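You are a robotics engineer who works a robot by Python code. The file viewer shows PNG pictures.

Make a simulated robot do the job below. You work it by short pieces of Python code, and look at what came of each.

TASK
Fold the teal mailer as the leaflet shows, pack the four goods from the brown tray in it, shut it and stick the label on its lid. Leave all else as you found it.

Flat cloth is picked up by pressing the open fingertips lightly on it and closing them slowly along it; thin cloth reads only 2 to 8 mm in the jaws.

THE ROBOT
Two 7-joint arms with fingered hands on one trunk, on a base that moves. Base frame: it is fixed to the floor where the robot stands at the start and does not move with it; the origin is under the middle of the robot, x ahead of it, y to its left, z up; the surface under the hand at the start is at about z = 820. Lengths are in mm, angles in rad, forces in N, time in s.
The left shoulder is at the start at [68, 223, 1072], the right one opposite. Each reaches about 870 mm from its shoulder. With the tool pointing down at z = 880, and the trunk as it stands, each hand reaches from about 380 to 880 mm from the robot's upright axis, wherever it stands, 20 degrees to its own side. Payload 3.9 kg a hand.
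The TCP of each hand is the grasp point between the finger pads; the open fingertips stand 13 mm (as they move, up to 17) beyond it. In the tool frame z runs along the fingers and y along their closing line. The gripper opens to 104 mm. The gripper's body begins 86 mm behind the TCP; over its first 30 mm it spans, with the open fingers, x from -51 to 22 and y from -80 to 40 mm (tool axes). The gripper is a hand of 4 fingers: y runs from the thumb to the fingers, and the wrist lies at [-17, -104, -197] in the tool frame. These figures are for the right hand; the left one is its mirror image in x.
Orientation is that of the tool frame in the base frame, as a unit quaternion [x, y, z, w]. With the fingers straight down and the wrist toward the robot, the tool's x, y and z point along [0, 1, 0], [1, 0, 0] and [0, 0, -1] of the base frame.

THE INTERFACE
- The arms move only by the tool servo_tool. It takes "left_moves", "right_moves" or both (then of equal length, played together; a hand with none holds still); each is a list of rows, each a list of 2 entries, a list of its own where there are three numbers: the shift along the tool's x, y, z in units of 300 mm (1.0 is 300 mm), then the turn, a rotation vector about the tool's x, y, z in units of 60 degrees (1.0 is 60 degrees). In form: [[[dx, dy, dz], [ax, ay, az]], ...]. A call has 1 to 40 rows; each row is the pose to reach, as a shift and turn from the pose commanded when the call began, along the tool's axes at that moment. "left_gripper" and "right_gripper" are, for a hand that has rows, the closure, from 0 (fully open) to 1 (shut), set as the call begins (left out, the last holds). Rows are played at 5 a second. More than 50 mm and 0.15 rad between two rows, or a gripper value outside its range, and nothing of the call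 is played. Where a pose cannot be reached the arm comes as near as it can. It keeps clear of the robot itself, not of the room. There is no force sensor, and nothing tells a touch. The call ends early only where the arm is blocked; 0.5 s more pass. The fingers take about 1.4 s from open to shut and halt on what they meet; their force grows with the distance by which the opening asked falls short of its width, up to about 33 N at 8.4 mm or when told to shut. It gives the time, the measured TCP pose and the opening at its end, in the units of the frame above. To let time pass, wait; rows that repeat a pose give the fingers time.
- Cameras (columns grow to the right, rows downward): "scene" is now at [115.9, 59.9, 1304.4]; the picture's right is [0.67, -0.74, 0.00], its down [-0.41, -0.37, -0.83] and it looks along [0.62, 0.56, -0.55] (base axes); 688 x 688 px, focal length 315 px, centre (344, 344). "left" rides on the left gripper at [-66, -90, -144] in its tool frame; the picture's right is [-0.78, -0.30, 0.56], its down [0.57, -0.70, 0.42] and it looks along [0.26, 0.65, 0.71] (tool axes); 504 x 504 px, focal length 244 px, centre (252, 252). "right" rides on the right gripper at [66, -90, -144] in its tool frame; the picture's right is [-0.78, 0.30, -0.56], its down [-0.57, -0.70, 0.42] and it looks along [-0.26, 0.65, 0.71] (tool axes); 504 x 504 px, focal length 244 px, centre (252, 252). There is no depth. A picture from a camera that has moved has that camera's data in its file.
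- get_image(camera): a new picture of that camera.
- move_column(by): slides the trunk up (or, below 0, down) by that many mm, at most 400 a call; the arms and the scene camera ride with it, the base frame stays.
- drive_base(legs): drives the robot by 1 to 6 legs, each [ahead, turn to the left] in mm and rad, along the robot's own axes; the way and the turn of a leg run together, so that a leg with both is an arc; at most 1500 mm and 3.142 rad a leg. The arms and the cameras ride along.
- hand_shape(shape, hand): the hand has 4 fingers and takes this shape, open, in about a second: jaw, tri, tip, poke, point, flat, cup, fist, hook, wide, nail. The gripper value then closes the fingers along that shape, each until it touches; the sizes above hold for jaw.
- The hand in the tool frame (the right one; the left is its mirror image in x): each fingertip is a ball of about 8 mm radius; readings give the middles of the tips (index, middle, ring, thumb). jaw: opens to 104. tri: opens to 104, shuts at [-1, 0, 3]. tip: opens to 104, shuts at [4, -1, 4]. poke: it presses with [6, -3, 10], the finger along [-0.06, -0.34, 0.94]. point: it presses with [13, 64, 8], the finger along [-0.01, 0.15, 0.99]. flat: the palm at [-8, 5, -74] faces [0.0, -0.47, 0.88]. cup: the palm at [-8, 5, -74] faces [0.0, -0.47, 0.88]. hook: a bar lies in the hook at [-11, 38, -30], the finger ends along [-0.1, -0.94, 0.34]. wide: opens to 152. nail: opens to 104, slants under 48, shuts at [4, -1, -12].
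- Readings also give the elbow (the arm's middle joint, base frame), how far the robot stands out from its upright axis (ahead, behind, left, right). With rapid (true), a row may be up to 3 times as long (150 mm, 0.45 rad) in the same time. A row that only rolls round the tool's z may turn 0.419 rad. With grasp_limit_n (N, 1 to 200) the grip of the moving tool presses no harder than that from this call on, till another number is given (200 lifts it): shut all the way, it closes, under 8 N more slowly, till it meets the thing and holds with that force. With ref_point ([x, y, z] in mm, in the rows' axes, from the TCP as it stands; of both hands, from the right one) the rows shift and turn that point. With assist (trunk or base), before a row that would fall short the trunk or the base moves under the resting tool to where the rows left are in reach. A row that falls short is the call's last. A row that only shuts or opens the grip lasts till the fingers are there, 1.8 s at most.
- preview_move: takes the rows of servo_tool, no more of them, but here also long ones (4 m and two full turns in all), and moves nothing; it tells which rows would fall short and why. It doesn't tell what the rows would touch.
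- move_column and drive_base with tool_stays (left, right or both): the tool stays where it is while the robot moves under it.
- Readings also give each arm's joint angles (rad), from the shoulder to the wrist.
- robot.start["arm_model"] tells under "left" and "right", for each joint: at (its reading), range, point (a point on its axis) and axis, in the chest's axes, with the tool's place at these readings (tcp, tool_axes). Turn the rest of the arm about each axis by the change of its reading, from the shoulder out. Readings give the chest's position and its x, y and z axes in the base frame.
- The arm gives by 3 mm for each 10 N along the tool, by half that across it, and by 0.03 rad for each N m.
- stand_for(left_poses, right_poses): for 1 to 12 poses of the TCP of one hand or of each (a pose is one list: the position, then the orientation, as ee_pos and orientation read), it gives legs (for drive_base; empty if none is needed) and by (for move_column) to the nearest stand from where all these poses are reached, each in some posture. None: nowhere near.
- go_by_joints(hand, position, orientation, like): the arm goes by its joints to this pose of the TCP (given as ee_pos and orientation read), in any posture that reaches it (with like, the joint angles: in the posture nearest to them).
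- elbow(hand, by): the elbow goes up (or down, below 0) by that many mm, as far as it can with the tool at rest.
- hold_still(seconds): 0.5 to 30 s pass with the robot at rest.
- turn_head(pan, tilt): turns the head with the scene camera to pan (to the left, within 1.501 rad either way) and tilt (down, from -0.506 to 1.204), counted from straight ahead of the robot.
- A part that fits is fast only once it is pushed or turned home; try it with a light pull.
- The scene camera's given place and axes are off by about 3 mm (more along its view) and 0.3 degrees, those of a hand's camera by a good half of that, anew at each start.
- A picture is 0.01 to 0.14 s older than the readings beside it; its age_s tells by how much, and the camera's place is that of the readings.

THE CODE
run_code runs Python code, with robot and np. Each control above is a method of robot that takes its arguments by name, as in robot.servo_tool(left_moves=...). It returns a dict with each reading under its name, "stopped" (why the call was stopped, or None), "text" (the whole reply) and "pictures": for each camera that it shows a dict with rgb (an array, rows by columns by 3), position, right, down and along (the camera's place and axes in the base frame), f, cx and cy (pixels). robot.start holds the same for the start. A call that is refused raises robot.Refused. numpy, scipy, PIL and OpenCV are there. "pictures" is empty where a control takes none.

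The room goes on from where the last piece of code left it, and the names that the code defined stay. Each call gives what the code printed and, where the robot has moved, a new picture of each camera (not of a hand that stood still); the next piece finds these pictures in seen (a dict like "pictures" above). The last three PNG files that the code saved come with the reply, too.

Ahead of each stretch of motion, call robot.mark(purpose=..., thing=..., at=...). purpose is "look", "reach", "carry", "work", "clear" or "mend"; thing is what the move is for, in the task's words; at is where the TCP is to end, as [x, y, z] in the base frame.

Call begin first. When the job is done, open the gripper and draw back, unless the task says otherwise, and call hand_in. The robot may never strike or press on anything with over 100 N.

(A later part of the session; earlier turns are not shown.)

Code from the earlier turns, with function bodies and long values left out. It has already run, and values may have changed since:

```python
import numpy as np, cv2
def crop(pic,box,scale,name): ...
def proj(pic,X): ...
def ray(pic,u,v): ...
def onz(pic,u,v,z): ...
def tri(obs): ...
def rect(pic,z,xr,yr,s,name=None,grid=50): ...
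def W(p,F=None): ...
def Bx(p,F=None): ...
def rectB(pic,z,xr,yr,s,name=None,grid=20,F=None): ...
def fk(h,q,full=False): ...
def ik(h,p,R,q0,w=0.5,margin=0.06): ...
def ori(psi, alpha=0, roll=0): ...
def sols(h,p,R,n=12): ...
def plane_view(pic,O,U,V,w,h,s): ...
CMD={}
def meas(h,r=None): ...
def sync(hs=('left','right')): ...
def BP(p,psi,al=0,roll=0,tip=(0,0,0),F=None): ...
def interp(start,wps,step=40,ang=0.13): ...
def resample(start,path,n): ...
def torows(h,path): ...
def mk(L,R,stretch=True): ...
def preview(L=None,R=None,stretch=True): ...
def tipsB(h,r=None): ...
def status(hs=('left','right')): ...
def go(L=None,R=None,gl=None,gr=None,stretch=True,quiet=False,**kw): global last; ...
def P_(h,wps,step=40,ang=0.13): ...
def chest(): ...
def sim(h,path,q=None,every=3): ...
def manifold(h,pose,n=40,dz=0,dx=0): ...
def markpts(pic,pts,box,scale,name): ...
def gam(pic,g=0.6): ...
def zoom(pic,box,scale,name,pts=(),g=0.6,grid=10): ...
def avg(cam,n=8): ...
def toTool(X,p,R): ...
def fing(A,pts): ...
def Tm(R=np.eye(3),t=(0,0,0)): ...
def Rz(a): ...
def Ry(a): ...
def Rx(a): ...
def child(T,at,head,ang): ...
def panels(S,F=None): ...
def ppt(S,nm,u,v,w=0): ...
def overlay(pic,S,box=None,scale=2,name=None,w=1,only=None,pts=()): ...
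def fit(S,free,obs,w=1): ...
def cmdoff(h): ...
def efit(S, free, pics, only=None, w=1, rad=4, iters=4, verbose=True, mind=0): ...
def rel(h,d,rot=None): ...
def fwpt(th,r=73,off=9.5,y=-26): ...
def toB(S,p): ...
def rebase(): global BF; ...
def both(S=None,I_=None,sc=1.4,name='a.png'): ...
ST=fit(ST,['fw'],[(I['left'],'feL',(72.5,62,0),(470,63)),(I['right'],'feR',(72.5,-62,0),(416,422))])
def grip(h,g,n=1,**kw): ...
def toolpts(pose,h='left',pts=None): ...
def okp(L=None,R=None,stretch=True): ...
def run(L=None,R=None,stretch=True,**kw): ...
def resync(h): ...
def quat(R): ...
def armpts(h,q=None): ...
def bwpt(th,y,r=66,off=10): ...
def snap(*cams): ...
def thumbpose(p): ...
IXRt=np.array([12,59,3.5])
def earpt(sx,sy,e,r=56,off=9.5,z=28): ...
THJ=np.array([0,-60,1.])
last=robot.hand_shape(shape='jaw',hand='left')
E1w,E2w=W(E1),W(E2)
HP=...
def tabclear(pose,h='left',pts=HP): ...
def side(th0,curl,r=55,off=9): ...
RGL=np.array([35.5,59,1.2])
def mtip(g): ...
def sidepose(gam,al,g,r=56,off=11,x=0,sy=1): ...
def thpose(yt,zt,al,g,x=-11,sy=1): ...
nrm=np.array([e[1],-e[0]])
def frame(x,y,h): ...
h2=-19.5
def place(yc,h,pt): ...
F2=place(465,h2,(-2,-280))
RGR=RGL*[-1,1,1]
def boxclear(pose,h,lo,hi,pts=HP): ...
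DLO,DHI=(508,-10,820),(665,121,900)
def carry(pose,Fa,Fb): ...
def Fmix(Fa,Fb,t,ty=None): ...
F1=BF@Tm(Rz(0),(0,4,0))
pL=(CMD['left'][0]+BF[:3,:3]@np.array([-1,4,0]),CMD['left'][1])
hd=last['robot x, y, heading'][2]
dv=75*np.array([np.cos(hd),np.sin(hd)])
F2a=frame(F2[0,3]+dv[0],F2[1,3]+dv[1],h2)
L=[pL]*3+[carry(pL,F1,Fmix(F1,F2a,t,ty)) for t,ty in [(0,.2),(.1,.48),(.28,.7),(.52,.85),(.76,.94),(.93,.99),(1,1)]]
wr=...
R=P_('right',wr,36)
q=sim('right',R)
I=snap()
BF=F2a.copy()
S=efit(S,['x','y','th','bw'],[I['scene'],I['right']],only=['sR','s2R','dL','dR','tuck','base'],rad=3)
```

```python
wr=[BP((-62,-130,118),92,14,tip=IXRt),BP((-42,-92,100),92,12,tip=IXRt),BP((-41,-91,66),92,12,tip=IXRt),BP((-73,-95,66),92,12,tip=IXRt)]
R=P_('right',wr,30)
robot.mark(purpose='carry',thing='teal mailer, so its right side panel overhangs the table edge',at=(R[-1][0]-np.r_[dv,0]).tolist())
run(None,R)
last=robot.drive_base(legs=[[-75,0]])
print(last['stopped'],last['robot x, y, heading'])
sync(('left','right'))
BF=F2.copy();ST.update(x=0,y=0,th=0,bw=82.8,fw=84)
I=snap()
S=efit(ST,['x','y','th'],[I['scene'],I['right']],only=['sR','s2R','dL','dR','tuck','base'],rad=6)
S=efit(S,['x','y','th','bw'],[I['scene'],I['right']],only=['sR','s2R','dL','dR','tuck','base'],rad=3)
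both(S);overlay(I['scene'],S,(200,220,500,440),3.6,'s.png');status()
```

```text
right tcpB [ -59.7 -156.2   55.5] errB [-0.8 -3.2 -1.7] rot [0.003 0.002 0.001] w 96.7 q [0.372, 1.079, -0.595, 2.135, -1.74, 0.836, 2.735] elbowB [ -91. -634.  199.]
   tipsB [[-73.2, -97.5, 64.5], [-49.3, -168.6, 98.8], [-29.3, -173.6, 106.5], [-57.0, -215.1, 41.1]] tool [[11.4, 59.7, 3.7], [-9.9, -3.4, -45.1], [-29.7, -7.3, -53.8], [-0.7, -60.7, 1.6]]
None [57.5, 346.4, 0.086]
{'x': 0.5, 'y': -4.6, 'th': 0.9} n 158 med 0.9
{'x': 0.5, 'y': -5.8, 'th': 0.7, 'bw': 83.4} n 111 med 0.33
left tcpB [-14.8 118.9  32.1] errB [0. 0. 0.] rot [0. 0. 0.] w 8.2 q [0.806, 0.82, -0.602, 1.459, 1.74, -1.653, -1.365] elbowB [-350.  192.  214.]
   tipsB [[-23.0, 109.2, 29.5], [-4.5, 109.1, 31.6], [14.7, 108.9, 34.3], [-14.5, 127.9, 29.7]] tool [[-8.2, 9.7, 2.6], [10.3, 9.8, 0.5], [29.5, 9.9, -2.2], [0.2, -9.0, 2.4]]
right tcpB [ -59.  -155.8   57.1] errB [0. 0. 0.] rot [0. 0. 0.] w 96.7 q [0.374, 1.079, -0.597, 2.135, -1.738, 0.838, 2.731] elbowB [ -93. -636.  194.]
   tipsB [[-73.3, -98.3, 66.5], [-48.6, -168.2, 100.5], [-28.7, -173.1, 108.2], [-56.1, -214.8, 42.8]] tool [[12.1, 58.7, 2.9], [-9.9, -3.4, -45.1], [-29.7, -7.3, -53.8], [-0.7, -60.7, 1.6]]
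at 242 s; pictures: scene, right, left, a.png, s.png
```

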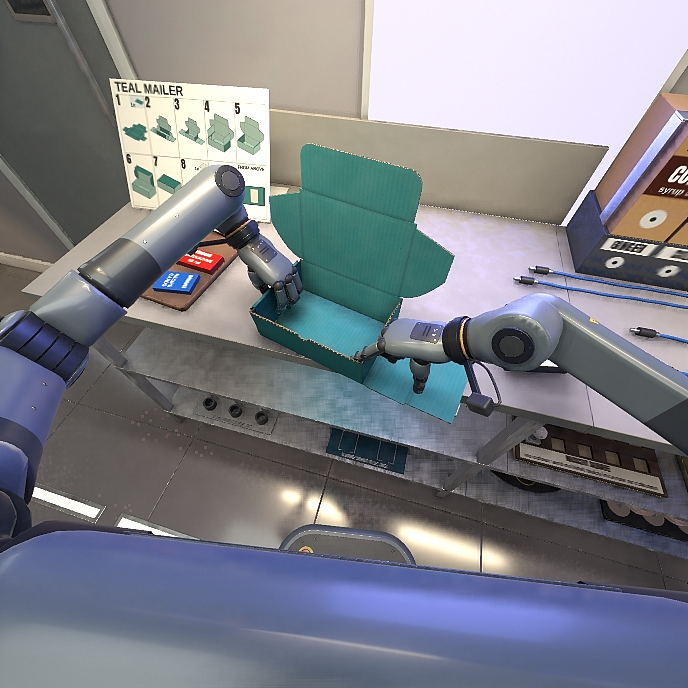

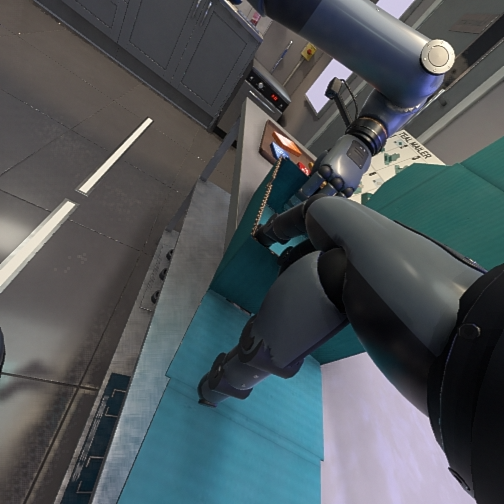

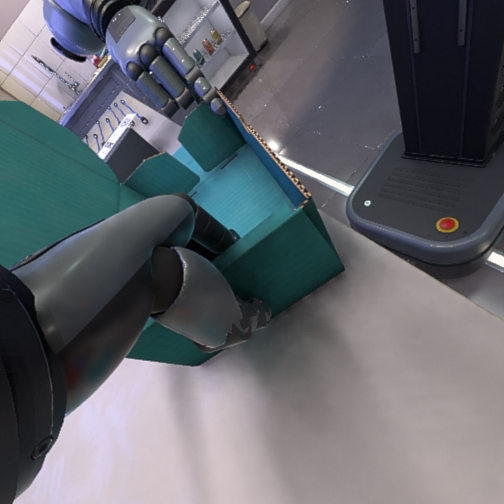

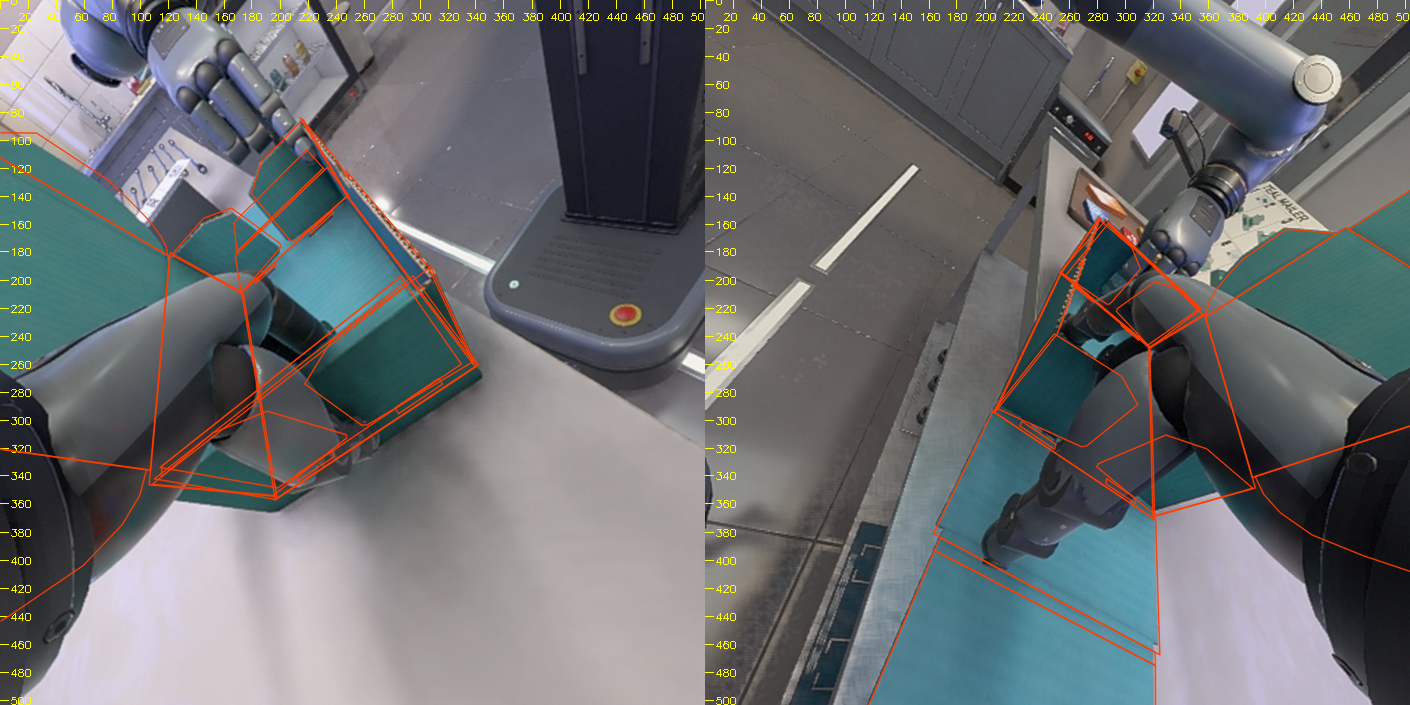

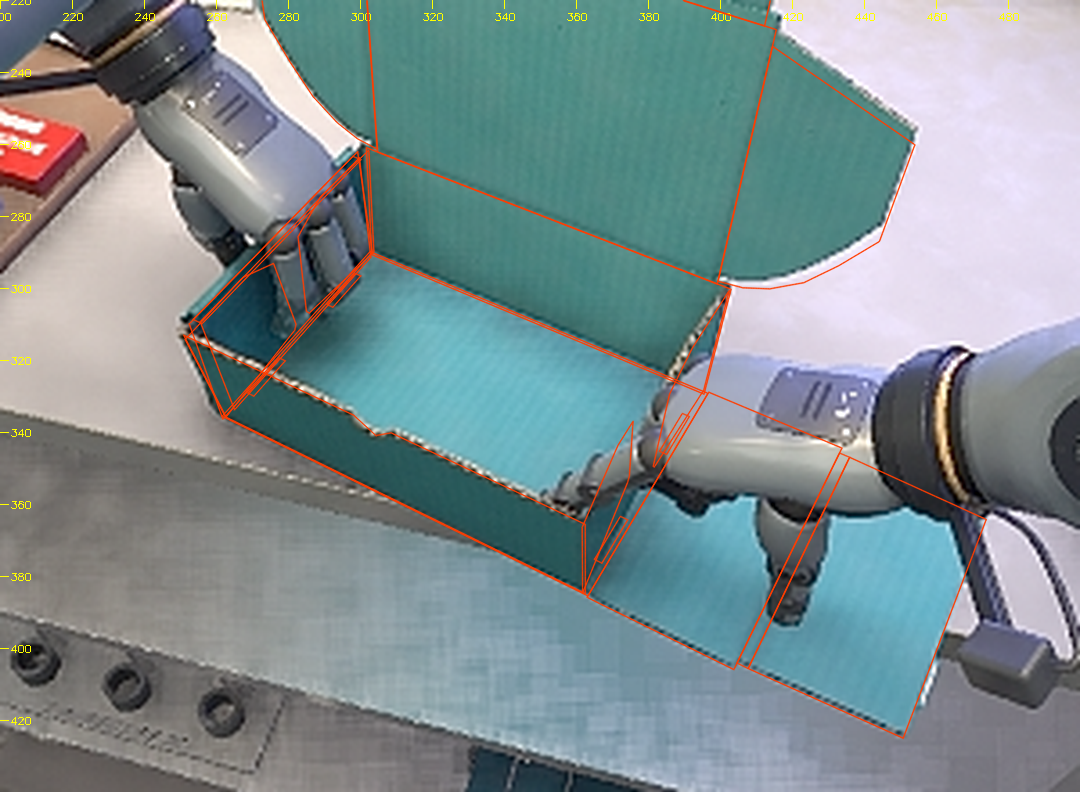

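```python
ST.update(x=0.5,y=-3.5,th=0.7,bw=83.4);rebase()
wr=[BP((-66,-96,98),92,12,tip=IXRt),BP((-20,-190,112),90,24,tip=RGR),BP((-24,-285,75),88,42,tip=RGR),BP((-28,-316,5),88,52,tip=RGR)]
R=P_('right',wr,38)
pl=CMD['left']
L=[pl]*4+P_('left',[rel('left',(0,0,30)),BP((-12,120,102),-90,0)],26)
print(len(L),len(R),[boxclear(p,'right',DLO,DHI) for p in R],[Bx(p+R_@THJ).round().tolist() for p,R_ in R])
q=sim('right',R)
robot.mark(purpose='reach',thing='right side wall of the mailer',at=R[-1][0].tolist())
run(L,R,stretch=False,gl=0.45)
last=robot.hand_shape(shape='jaw',hand='right')
I=snap()
both();overlay(I['scene'],ST,(200,220,560,480),3,'s.png');status()
```

```text
8 10 [('tIP', 149), ('tIP', 126), ('tIP', 108), ('tIP', 95), ('hypo', 87), ('hypo', 79), ('rMCP', 67), ('rMCP', 62), ('rPIP', 63), ('rPIP', 64)] [[-50.0, -212.0, 76.0], [-52.0, -242.0, 72.0], [-54.0, -270.0, 68.0], [-56.0, -299.0, 64.0], [-58.0, -324.0, 41.0], [-60.0, -348.0, 18.0], [-63.0, -372.0, -4.0], [-64.0, -378.0, -33.0], [-65.0, -383.0, -61.0], [-66.0, -388.0, -89.0]]
0 e 0.0 [ 0.42  1.1  -0.54  2.14 -1.66  0.89  2.73] elb [ -94. -629.  209.] wr [ -30. -296.  260.]
3 e 0.0 [-0.29  1.11 -0.06  2.23 -1.31  0.79  2.16] elb [-226. -704.  195.] wr [ -39. -420.  226.]
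6 e 0.0 [-0.65  0.69  0.1   2.04 -1.    1.07  1.45] elb [-365. -675.  142.] wr [ -51. -538.  113.]
9 e 0.0 [-0.59  0.54  0.02  1.7  -0.88  1.28  1.12] elb [-374. -639.  109.] wr [ -56. -572.   -2.]
left tcpB [-12.1 120.6 100. ] errB [-0.1  0.6 -2. ] rot [-0.002 -0.    -0.005] w 55.2 q [0.871, 0.862, -0.536, 1.52, 1.808, -1.73, -1.251] elbowB [-343.  206.  238.]
   tipsB [[-22.2, 84.8, 95.6], [-1.9, 82.9, 95.9], [20.7, 84.2, 99.1], [-12.0, 157.8, 97.1]] tool [[-9.9, 35.9, 4.5], [10.4, 37.7, 4.2], [33.0, 36.2, 1.0], [-0.1, -37.2, 2.8]]
right tcpB [ -65.2 -351.5  -40.7] errB [-0.5  0.5  0.1] rot [ 0.002 -0.002  0.002] w 90.7 q [-0.597, 0.606, -0.028, 1.71, -0.81, 1.234, 1.075] elbowB [-366. -654.  122.]
   tipsB [[-76.2, -312.8, 3.8], [-56.7, -389.5, -15.7], [-37.2, -399.4, -13.4], [-65.6, -387.5, -89.6]] tool [[12.1, 58.7, 2.9], [-9.9, -3.4, -45.1], [-29.7, -7.3, -53.8], [-0.7, -60.7, 1.6]]
left tcpB [-12.1 120.7  99.8] errB [-0.1  0.7 -2.2] rot [-0.002 -0.    -0.005] w 55.2 q [0.871, 0.862, -0.536, 1.518, 1.808, -1.73, -1.251] elbowB [-343.  206.  238.]
   tipsB [[-22.2, 84.9, 95.4], [-1.9, 82.9, 95.7], [20.7, 84.3, 98.9], [-12.0, 157.9, 96.9]] tool [[-9.9, 35.9, 4.5], [10.4, 37.7, 4.2], [33.0, 36.2, 1.0], [-0.1, -37.2, 2.8]]
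right tcpB [ -65.4 -351.4  -40.6] errB [-0.6  0.7  0.2] rot [-0.003 -0.001  0.002] w 95.1 q [-0.599, 0.609, -0.026, 1.716, -0.813, 1.229, 1.08] elbowB [-366. -652.  120.]
   tipsB [[-75.3, -312.5, 4.4], [-54.3, -314.4, 0.9], [-30.5, -319.1, -0.9], [-65.8, -387.6, -89.3]] tool [[11.1, 59.2, 2.5], [-10.0, 55.7, 3.7], [-33.9, 51.8, 1.7], [-0.7, -60.7, 1.6]]
at 246 s; pictures: scene, right, left, a.png, s.png
```

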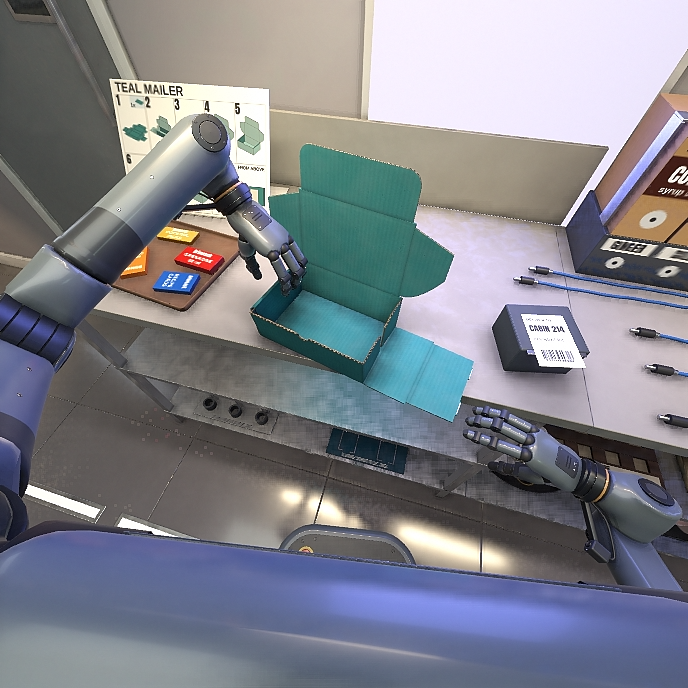

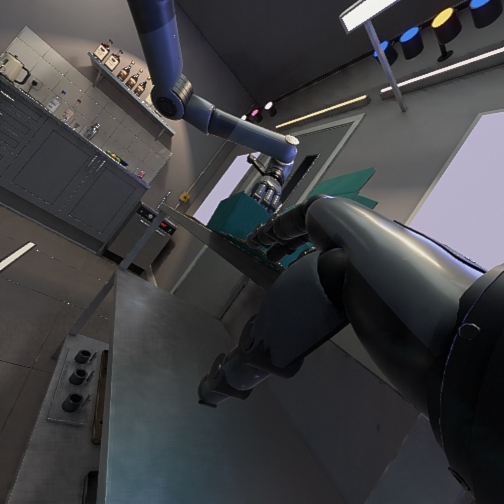

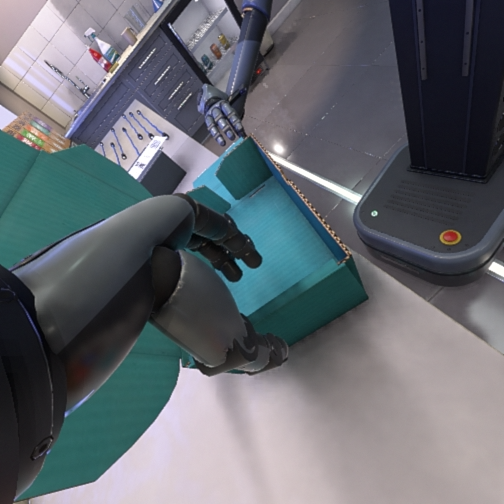

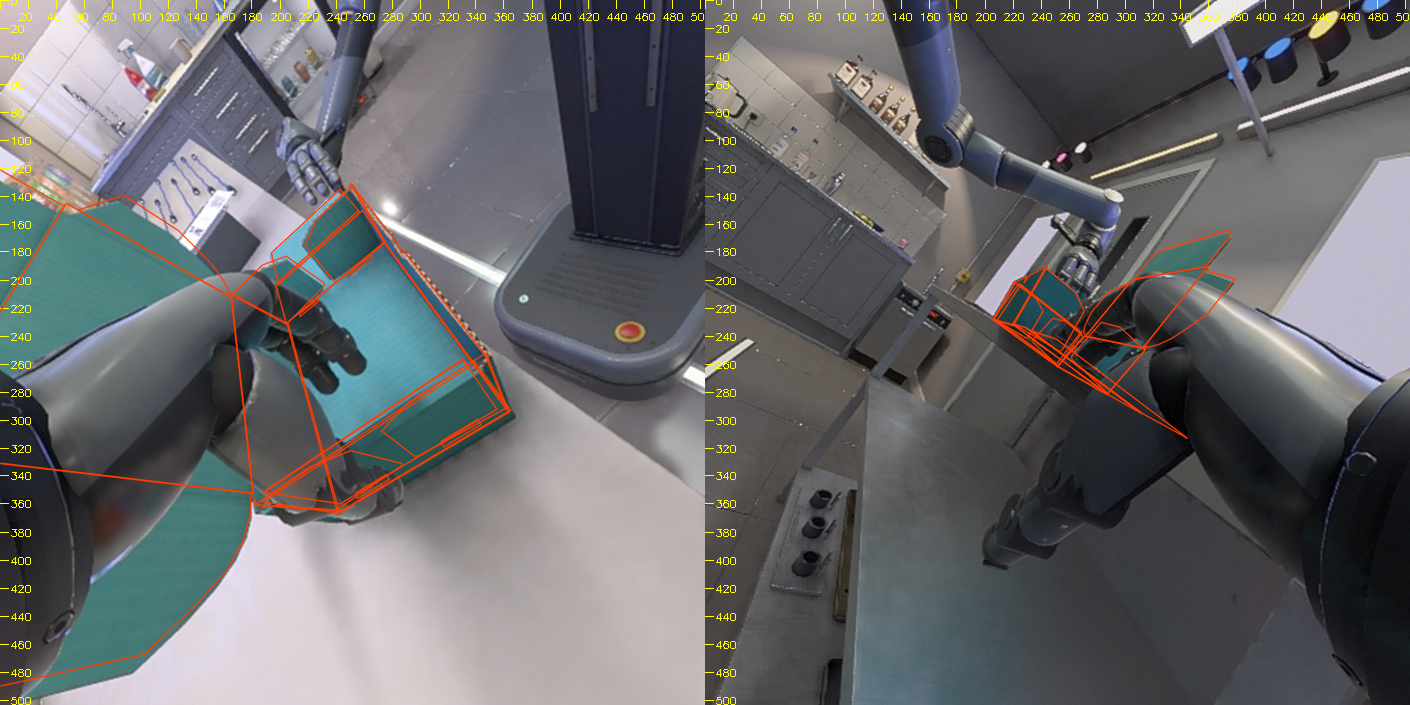

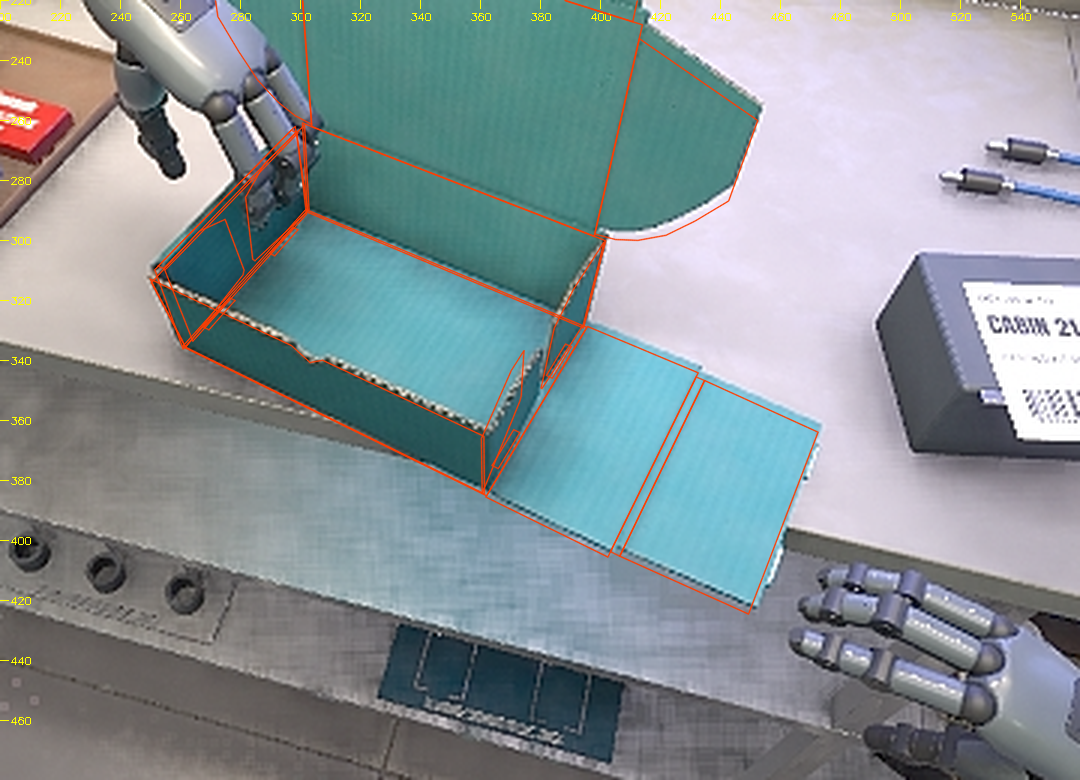

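```python
S=efit(ST,['x','y','th'],[I['scene'],I['left']],only=['sR','s2R','dL','dR','tuck','base'],rad=4)
S=efit(S,['x','y','th','bw'],[I['scene'],I['left']],only=['sR','s2R','dL','dR','tuck','base'],rad=3)
ST.update(S);ST['feR']=90;rebase()
zoom(I['scene'],(430,370,550,450),8,'z.png',pts=[E2w+(E2w-E1w)*t for t in (0.6,0.7,0.8,0.9)])
print(Bx(onz(I['scene'],464,396,820)).round(1),Bx(onz(I['scene'],540,412.5,820)).round(1),[Bx(E2w+(E2w-E1w)*t).round(1) for t in (0.6,0.7,0.8,0.9)])
print(cmdoff('left').mean(0),cmdoff('right').mean(0))
```

```text
{'x': 3.2, 'y': 1.1, 'th': 1.0} n 136 med 1.01
{'x': 1.8, 'y': 1.3, 'th': 0.8, 'bw': 81.2} n 137 med 0.66
[ -10.  -294.4    0. ] [  22.8 -422.6    0. ] [array([ -16.1, -259.3,    0. ]), array([  -7.9, -293.9,    0. ]), array([ 3.000e-01, -3.285e+02,  0.000e+00]), array([   8.5, -363. ,    0. ])]
[ 0.75424335 -1.3103377   2.28642022] [2.05316497 1.1283844  2.46859359]
at 248 s; pictures: scene, z.png
```

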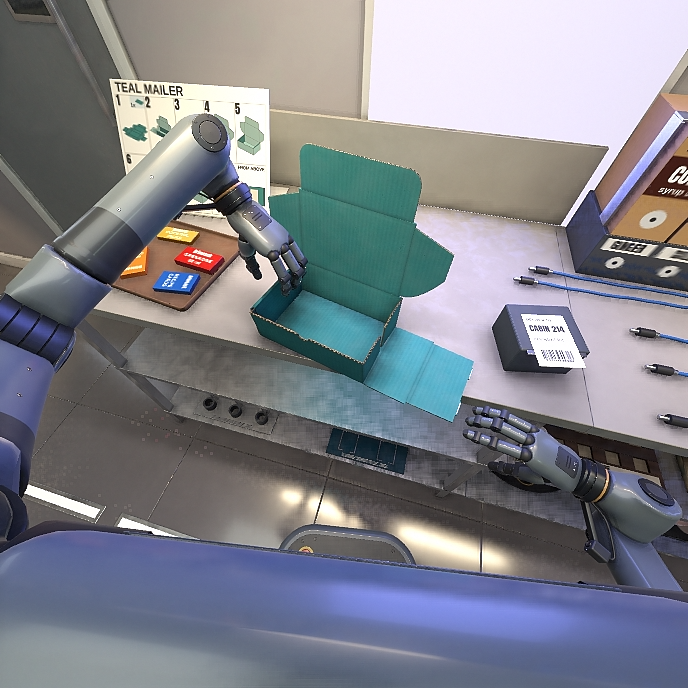

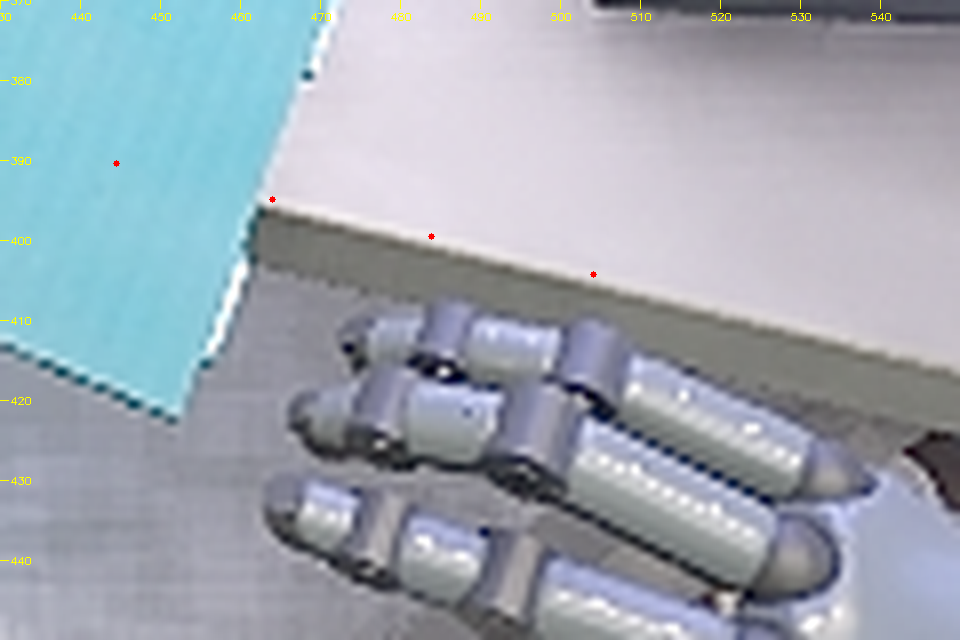

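```python
E1w=onz(I['scene'],100,318,820) if False else E1w-np.r_[nrm*2,0];E2w=E2w-np.r_[nrm*2,0]
RGR=RGL*[-1,1,1]
L=P_('left',[BP((-6,52,98),-90,0),BP((-5,44,60),-90,0.5),BP((-5,44,20),-90,0.5),BP((-5,44,8.5),-90,0.5)],30)
st0=[((-30,-304,-26),90,52,0),((-29,-274,-34),91,52,0)]
R=P_('right',[BP(p,ps,al,ro,tip=RGR) for p,ps,al,ro in st0],20)
st1=[((-29,-273,-8),91,51,0),((-26,-268,15),92,49,0),((-16,-260,35),94,46,-3),((-3,-249,56),94,43,-3),((8,-237,80),93,41,-2),((18,-221,100),92,40,0),((22,-205,112),91,41,0),((22,-190,122),90,42,0)]
w1=[BP(p,ps,al,ro,tip=RGR) for p,ps,al,ro in st1]
print([tabclear(w,'right') for w in R+w1],[boxclear(w,'right',DLO,DHI) for w in w1])
robot.mark(purpose='reach',thing='right side wall of the mailer',at=R[-1][0].tolist())
run(L,R,gl=0.08)
R=P_('right',w1,22)
q=sim('right',R)
robot.mark(purpose='work',thing='right side wall of the mailer',at=R[-1][0].tolist())
I=snap();both()
```

```text
[('rtip', np.float64(17.7)), ('rtip', np.float64(14.0)), ('rtip', np.float64(10.0)), ('rtip', np.float64(6.1)), ('rtip', np.float64(5.9)), ('rtip', np.float64(9.2)), ('rtip', np.float64(25.9)), ('ttip', np.float64(18.8)), ('ttip', np.float64(8.8)), ('ttip', np.float64(16.2)), ('ttip', np.float64(25.2)), ('ttip', np.float64(33.5))] [('rMCP', 50), ('rMCP', 46), ('rMCP', 37), ('hypo', 27), ('hypo', 29), ('then', 32), ('then', 33), ('then', 44)]
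left tcpB [-4.8 42.6 12.7] errB [ 0.2 -1.4  4.2] rot [-0.016 -0.012 -0.006] w 90.5 q [0.773, 0.75, -0.663, 1.587, 1.684, -1.524, -1.216] elbowB [-340.  186.  194.]
   tipsB [[-16.9, -11.9, 9.8], [5.8, -13.5, 10.4], [28.4, -14.4, 15.0], [-4.3, 99.1, 9.1]] tool [[-11.8, 54.5, 4.1], [10.9, 56.0, 3.8], [33.6, 56.8, -0.5], [0.2, -56.6, 2.2]]
right tcpB [ -62.3 -311.4  -79.3] errB [1.5 0.5 0.5] rot [ 0.003 -0.002  0.003] w 96.8 q [-0.438, 0.576, -0.152, 1.56, -0.848, 1.232, 1.033] elbowB [-340. -628.   95.]
   tipsB [[-74.3, -273.3, -34.1], [-51.6, -271.5, -34.2], [-28.7, -274.1, -32.5], [-60.8, -347.3, -128.2]] tool [[11.1, 59.2, 2.5], [-11.6, 59.9, 3.7], [-34.4, 59.4, 0.2], [-0.7, -60.7, 1.6]]
0 e 0.0 [-0.46  0.59 -0.14  1.61 -0.85  1.21  1.07] elb [-346. -634.   99.] wr [ -43. -530.  -26.]
3 e 0.0 [-0.48  0.66 -0.1   1.75 -0.88  1.16  1.19] elb [-343. -650.  112.] wr [ -36. -525.   21.]
6 e 0.0 [-0.42  0.75 -0.08  1.83 -0.92  1.1   1.3 ] elb [-316. -662.  121.] wr [ -12. -510.   71.]
9 e 0.0 [-0.36  0.83 -0.06  1.92 -0.96  1.01  1.49] elb [-290. -672.  134.] wr [   1. -491.  121.]
12 e 0.0 [-0.27  0.87 -0.1   1.97 -0.99  0.91  1.66] elb [-263. -669.  135.] wr [   8. -458.  154.]
13 e 0.0 [-0.24  0.85 -0.12  1.99 -1.01  0.86  1.7 ] elb [-258. -664.  132.] wr [   3. -444.  160.]
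at 251 s; pictures: scene, right, left, a.png
```

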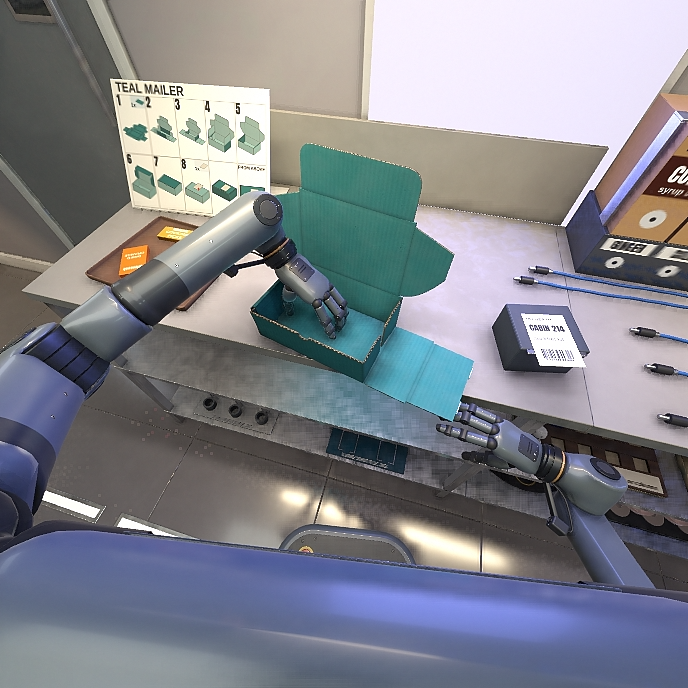

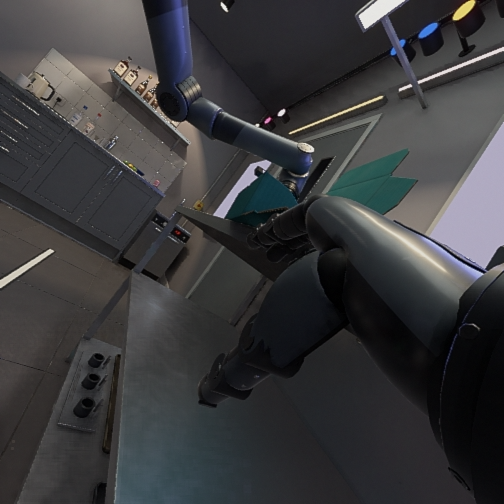

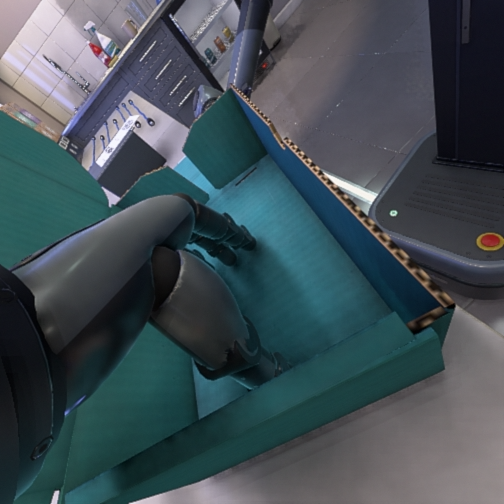

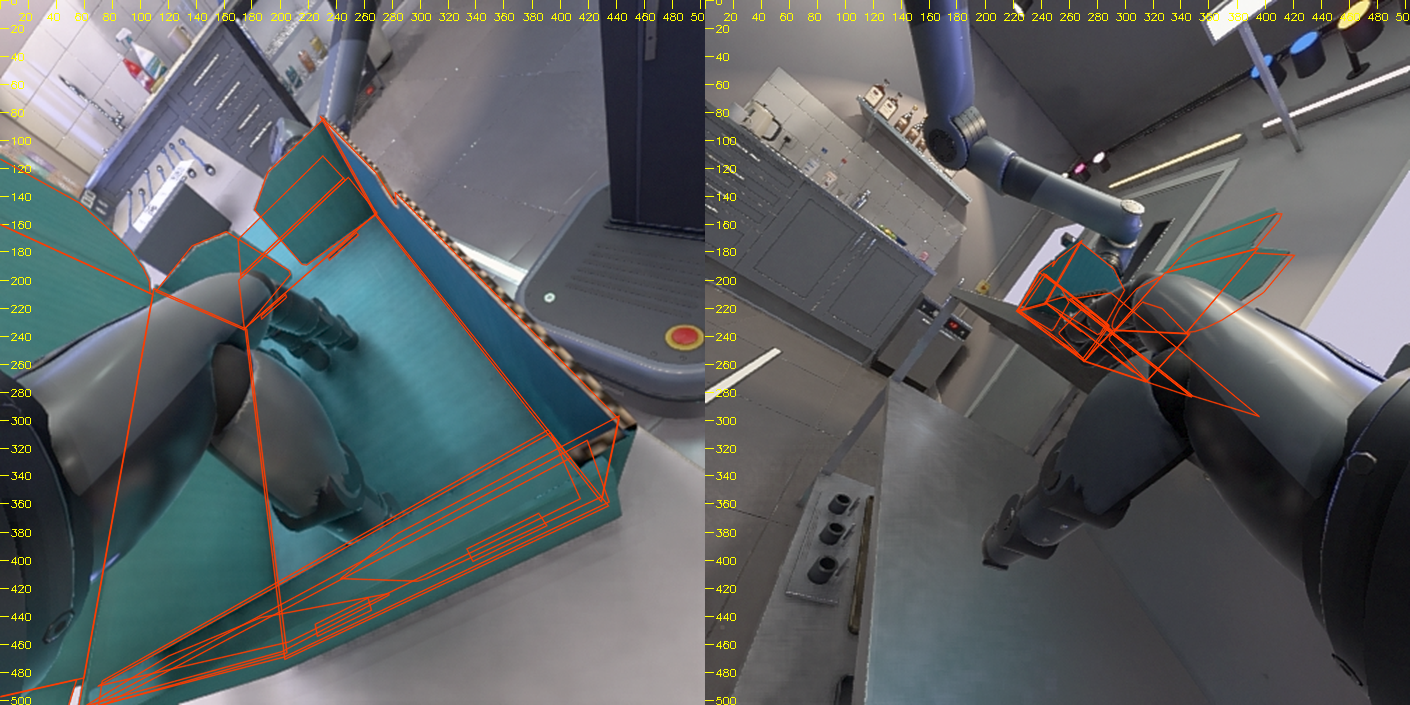

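```python
R=P_('right',w1[:5],22)
run(None,R)
I=snap()
S=dict(ST);S.update(sR=36,s1R=6,s2R=6)
both(S);overlay(I['scene'],S,(230,220,560,460),3.3,'s.png')
```

```text
right tcpB [ -24.2 -283.3   41.4] errB [-0.5  0.8  0.4] rot [0.004 0.    0.006] w 96.6 q [-0.361, 0.829, -0.065, 1.911, -0.958, 1.018, 1.484] elbowB [-289. -671.  134.]
   tipsB [[-39.3, -237.9, 78.1], [-16.7, -235.2, 78.5], [6.1, -236.6, 81.6], [-19.5, -327.7, 0.2]] tool [[11.1, 59.2, 2.5], [-11.6, 59.9, 3.7], [-34.4, 59.4, 0.2], [-0.7, -60.7, 1.6]]
at 256 s; pictures: scene, right, a.png, s.png
```

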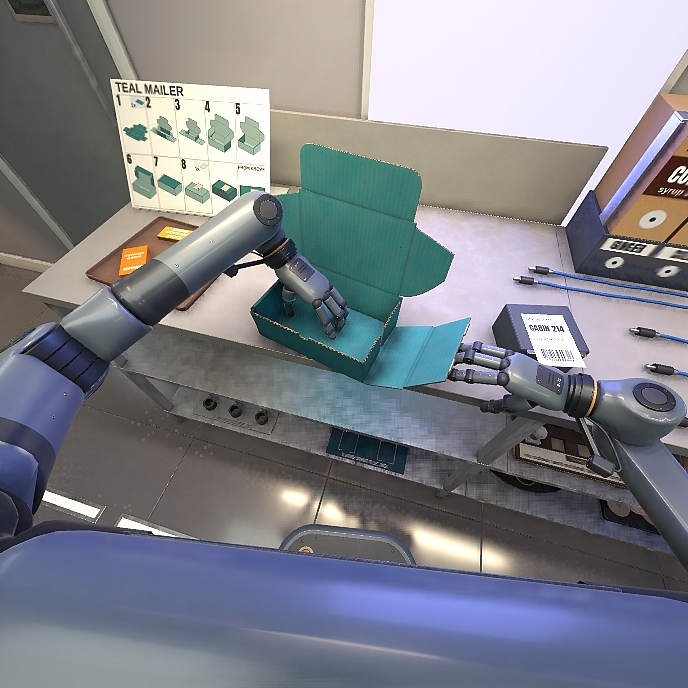

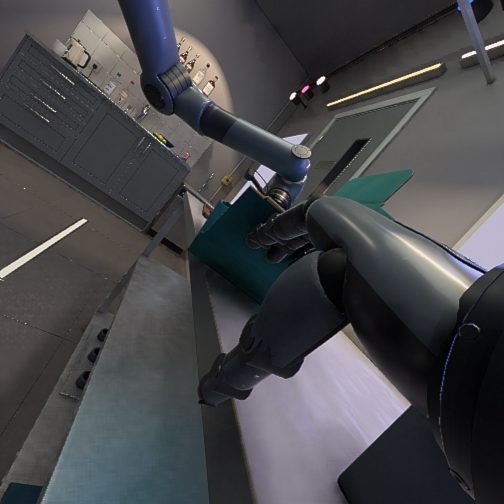

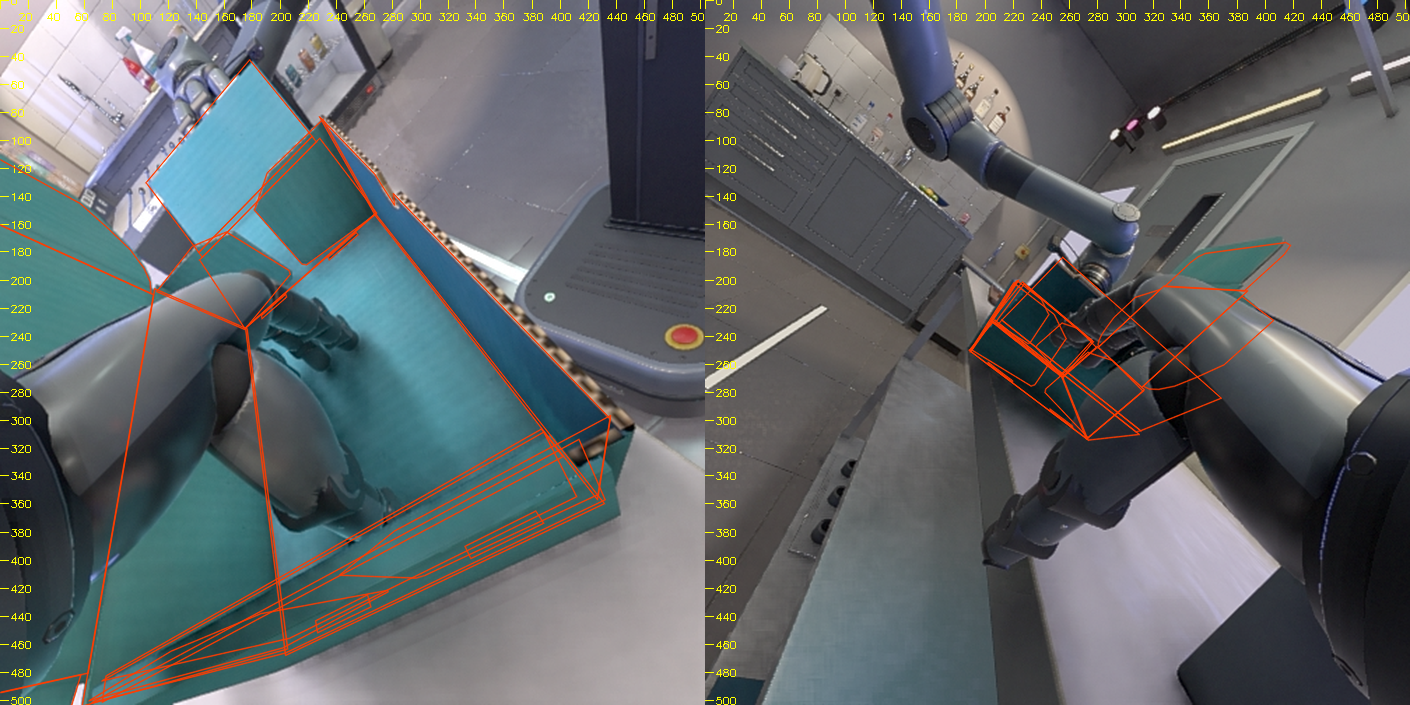

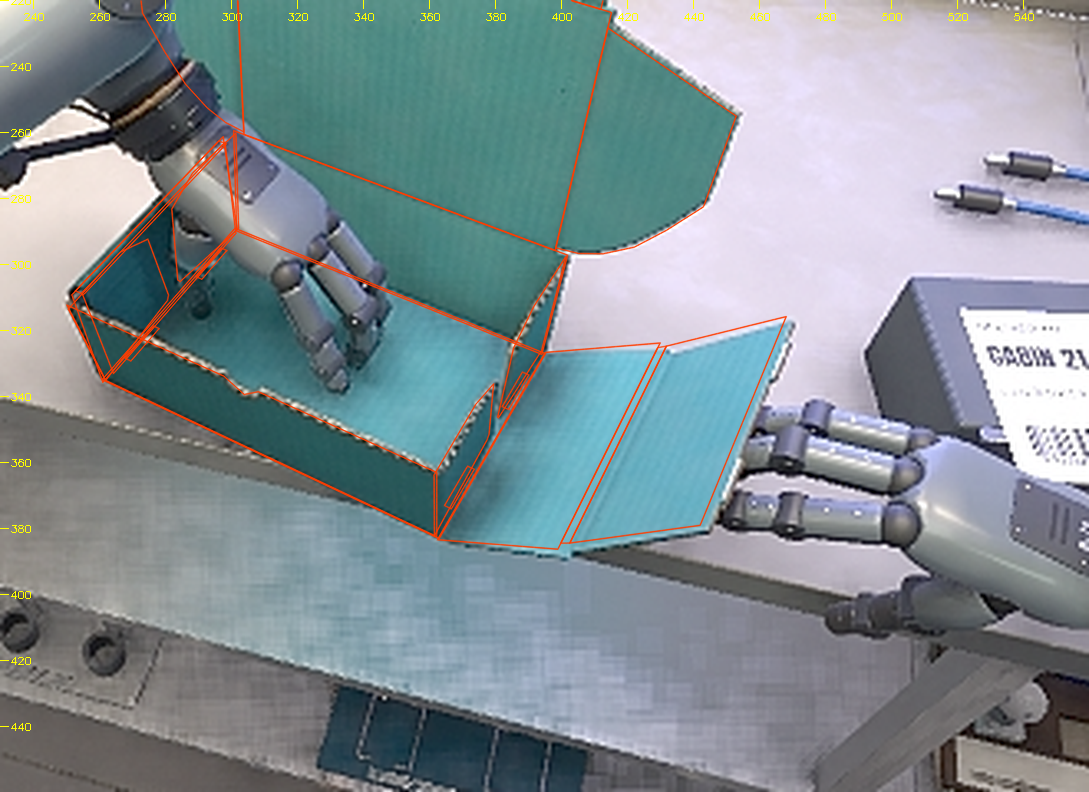

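```python
st2=[((14,-222,101),92,40,0),((18,-207,113),91,41,0),((20,-191,123),90,42,0),((20,-167,137),90,44,0),((20,-150,142),90,45,0),((20,-131,146),90,46,0)]
R=P_('right',[BP(p,ps,al,ro,tip=RGR) for p,ps,al,ro in st2],26)
def sidepose(gam,al,g,r=56,off=11,x=-3,sy=-1,dy=2):
    c=side(90,gam-90,r,off);return BP((x,sy*(c[0]+dy),c[1]),-90*sy,al,tip=mtip(g)*[sy,1,1])
w2=[sidepose(104,47,0.2),sidepose(115,48,0.33),sidepose(130,48,0.33),sidepose(145,47,0.33)]
def thpose(yt,zt,al,g,x=-14,sy=-1): return BP((x,sy*yt,zt),-90*sy,al,tip=(0,-(8+52*(1-g)),3.5))
q=sim('right',R+w2+[thpose(133,58,40,.33),thpose(132,42,26,.33),thpose(133,40,17,.45),thpose(134,36,8,.6),BP((-14,-118,32),90,0)],every=2)
print(okp(None,R+w2+[thpose(133,58,40,.33),thpose(132,42,26,.33),thpose(133,40,17,.45),thpose(134,36,8,.6),BP((-14,-118,32),90,0)]))
robot.mark(purpose='work',thing='right side wall of the mailer',at=w2[-1][0].tolist())
run(None,R,quiet=True)
run(None,P_('right',w2,18),gr=0.33)
I=snap()
S=dict(ST);S.update(sR=90,s1R=27,s2R=28)
both(S);overlay(I['scene'],S,(230,220,560,460),3.3,'s.png')
```

```text
0 e 0.0 [-0.34  0.85 -0.07  1.94 -0.97  0.98  1.55] elb [-283. -673.  137.] wr [   3. -483.  134.]
2 e 0.0 [-0.29  0.87 -0.09  1.98 -0.99  0.91  1.66] elb [-267. -671.  137.] wr [   4. -460.  155.]
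4 e 0.0 [-0.22  0.84 -0.14  2.   -1.02  0.83  1.71] elb [-254. -660.  129.] wr [   1. -433.  163.]
6 e 0.0 [-0.15  0.81 -0.21  2.   -1.05  0.78  1.75] elb [-239. -646.  119.] wr [   1. -405.  166.]
8 e 0.0 [-0.04  0.77 -0.29  1.98 -1.1   0.72  1.8 ] elb [-218. -626.  110.] wr [   3. -370.  171.]
10 e 0.0 [ 0.03  0.72 -0.36  1.94 -1.14  0.67  1.81] elb [-204. -606.  101.] wr [   3. -340.  165.]
12 e 0.0 [ 0.16  0.79 -0.48  1.91 -1.29  0.62  2.02] elb [-167. -602.  119.] wr [   3. -309.  172.]
14 e 0.0 [ 0.47  0.89 -0.63  1.89 -1.71  0.82  2.6 ] elb [ -97. -581.  167.] wr [   3. -256.  211.]
16 e 0.0 [ 0.65  0.88 -0.74  1.85 -1.84  1.07  2.8 ] elb [ -66. -556.  192.] wr [   3. -222.  229.]
True
right tcpB [ -12.6 -111.6  102.6] errB [1.4 0.6 0.4] rot [0.001 0.004 0.007] w 69.0 q [0.063, 0.7, -0.393, 1.916, -1.175, 0.661, 1.84] elbowB [-194. -597.   96.]
   tipsB [[-23.6, -79.6, 131.5], [-1.7, -80.2, 130.4], [20.5, -81.7, 133.8], [-12.7, -138.0, 70.2]] tool [[10.9, 43.0, 3.8], [-11.0, 41.7, 4.0], [-33.1, 43.2, 0.4], [0.2, -41.7, 2.7]]
at 263 s; pictures: scene, right, a.png, s.png
```

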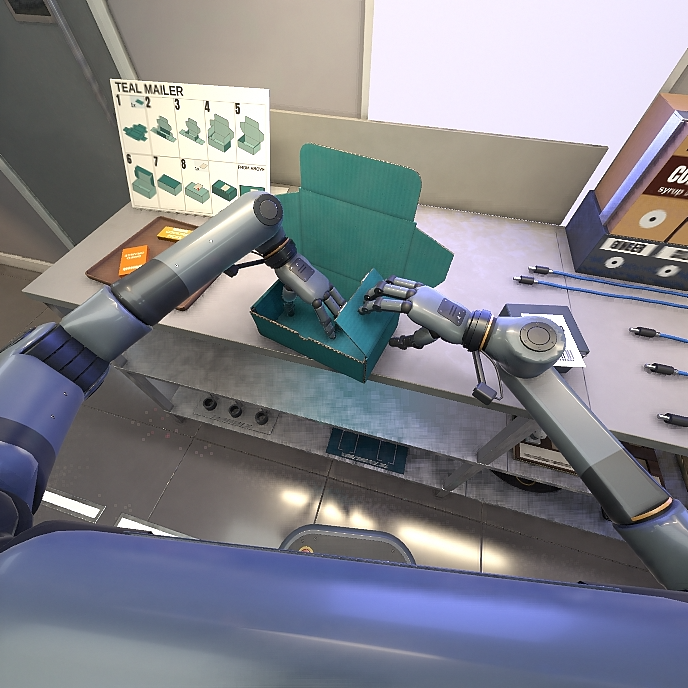

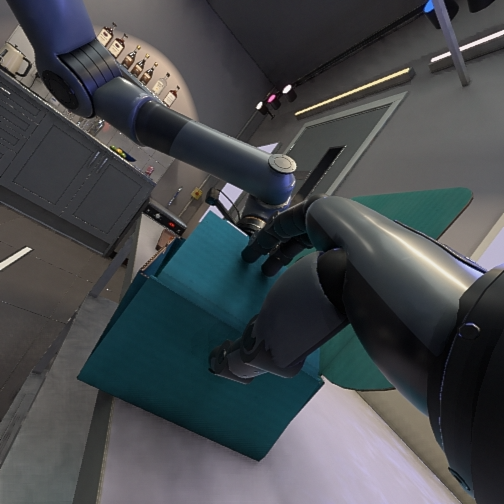

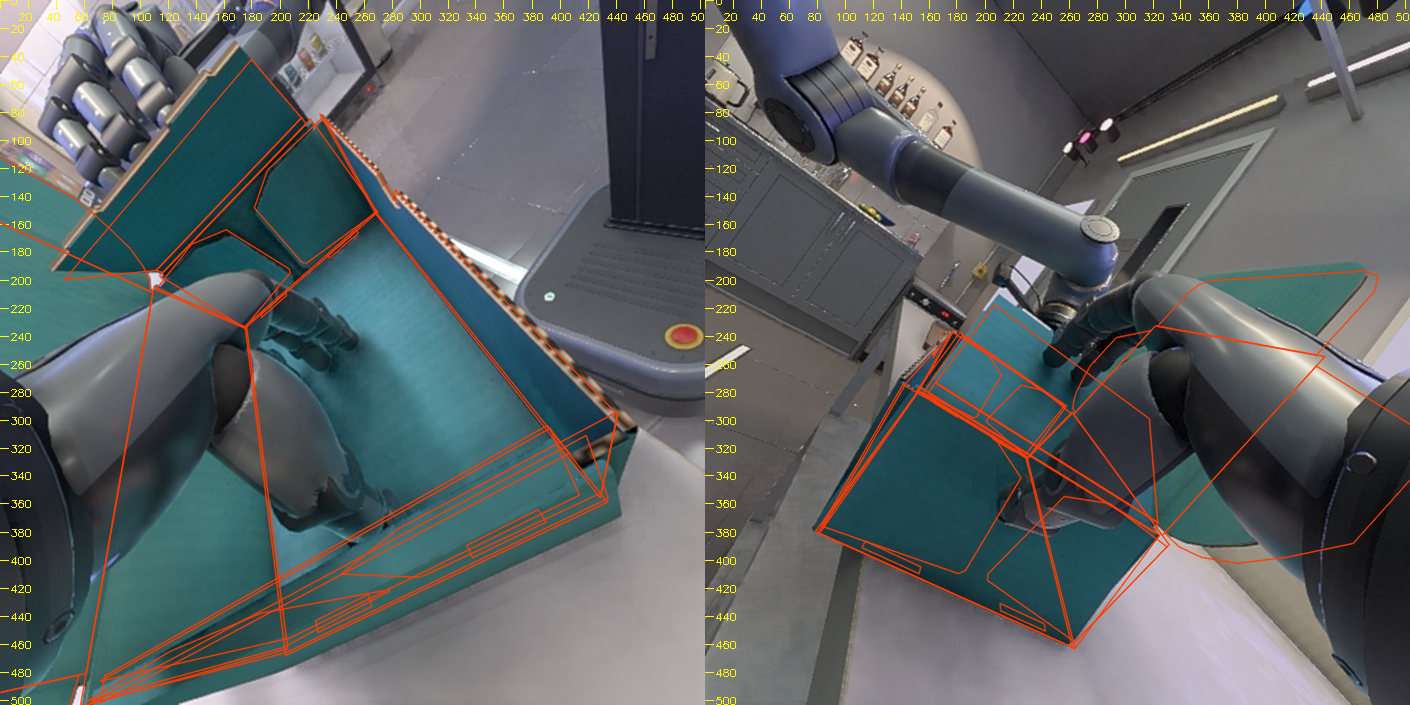

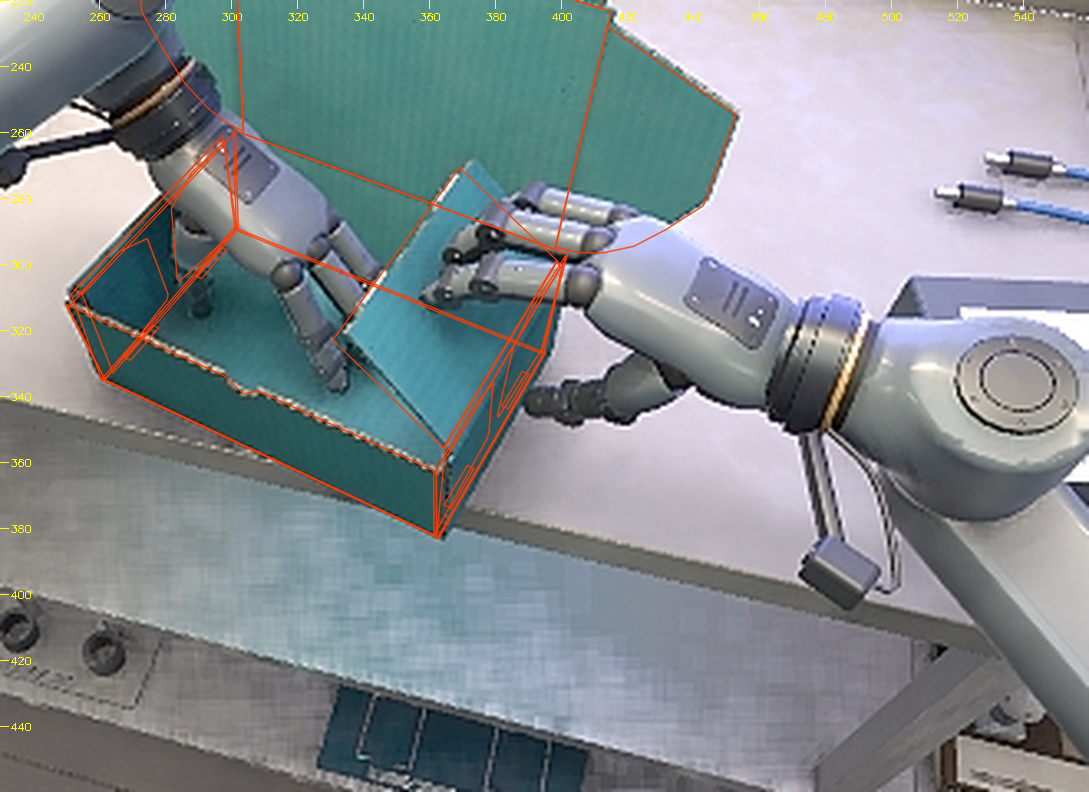

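```python
robot.mark(purpose='work',thing='right inner side panel of the mailer',at=BP((-14,-118,32),90)[0].tolist())
run(None,P_('right',[thpose(131,58,40,.33),thpose(129,51,34,.33),thpose(130,42,26,.33)],16),quiet=True)
run(None,P_('right',[thpose(136,42,23,.45),thpose(131,40,17,.45)],16),gr=0.45,quiet=True)
run(None,P_('right',[thpose(136,38,13,.6),thpose(132,36,8,.6)],16),gr=0.6,quiet=True)
run(None,P_('right',[thpose(134,33,4,.76),thpose(131,31,1,.76)],16),gr=0.76)
I=snap()
S=dict(ST);S.update(sR=89,s1R=84,s2R=84)
both(S);overlay(I['scene'],S,(290,250,450,400),6,'s.png')
```

```text
right tcpB [ -14.5 -110.1   37.3] errB [-0.5  0.4  2.4] rot [ 0.001 -0.003  0.002] w 31.6 q [0.721, 0.92, -0.815, 1.845, -1.796, 1.0, 2.815] elbowB [ -54. -554.  208.]
   tipsB [[-23.6, -87.2, 34.1], [-3.3, -86.0, 34.8], [17.5, -79.4, 38.6], [-14.0, -127.1, 34.6]] tool [[9.0, 22.9, 3.6], [-11.3, 24.1, 3.0], [-32.1, 30.7, -0.6], [-0.5, -17.0, 2.4]]
at 268 s; pictures: scene, right, a.png, s.png
```

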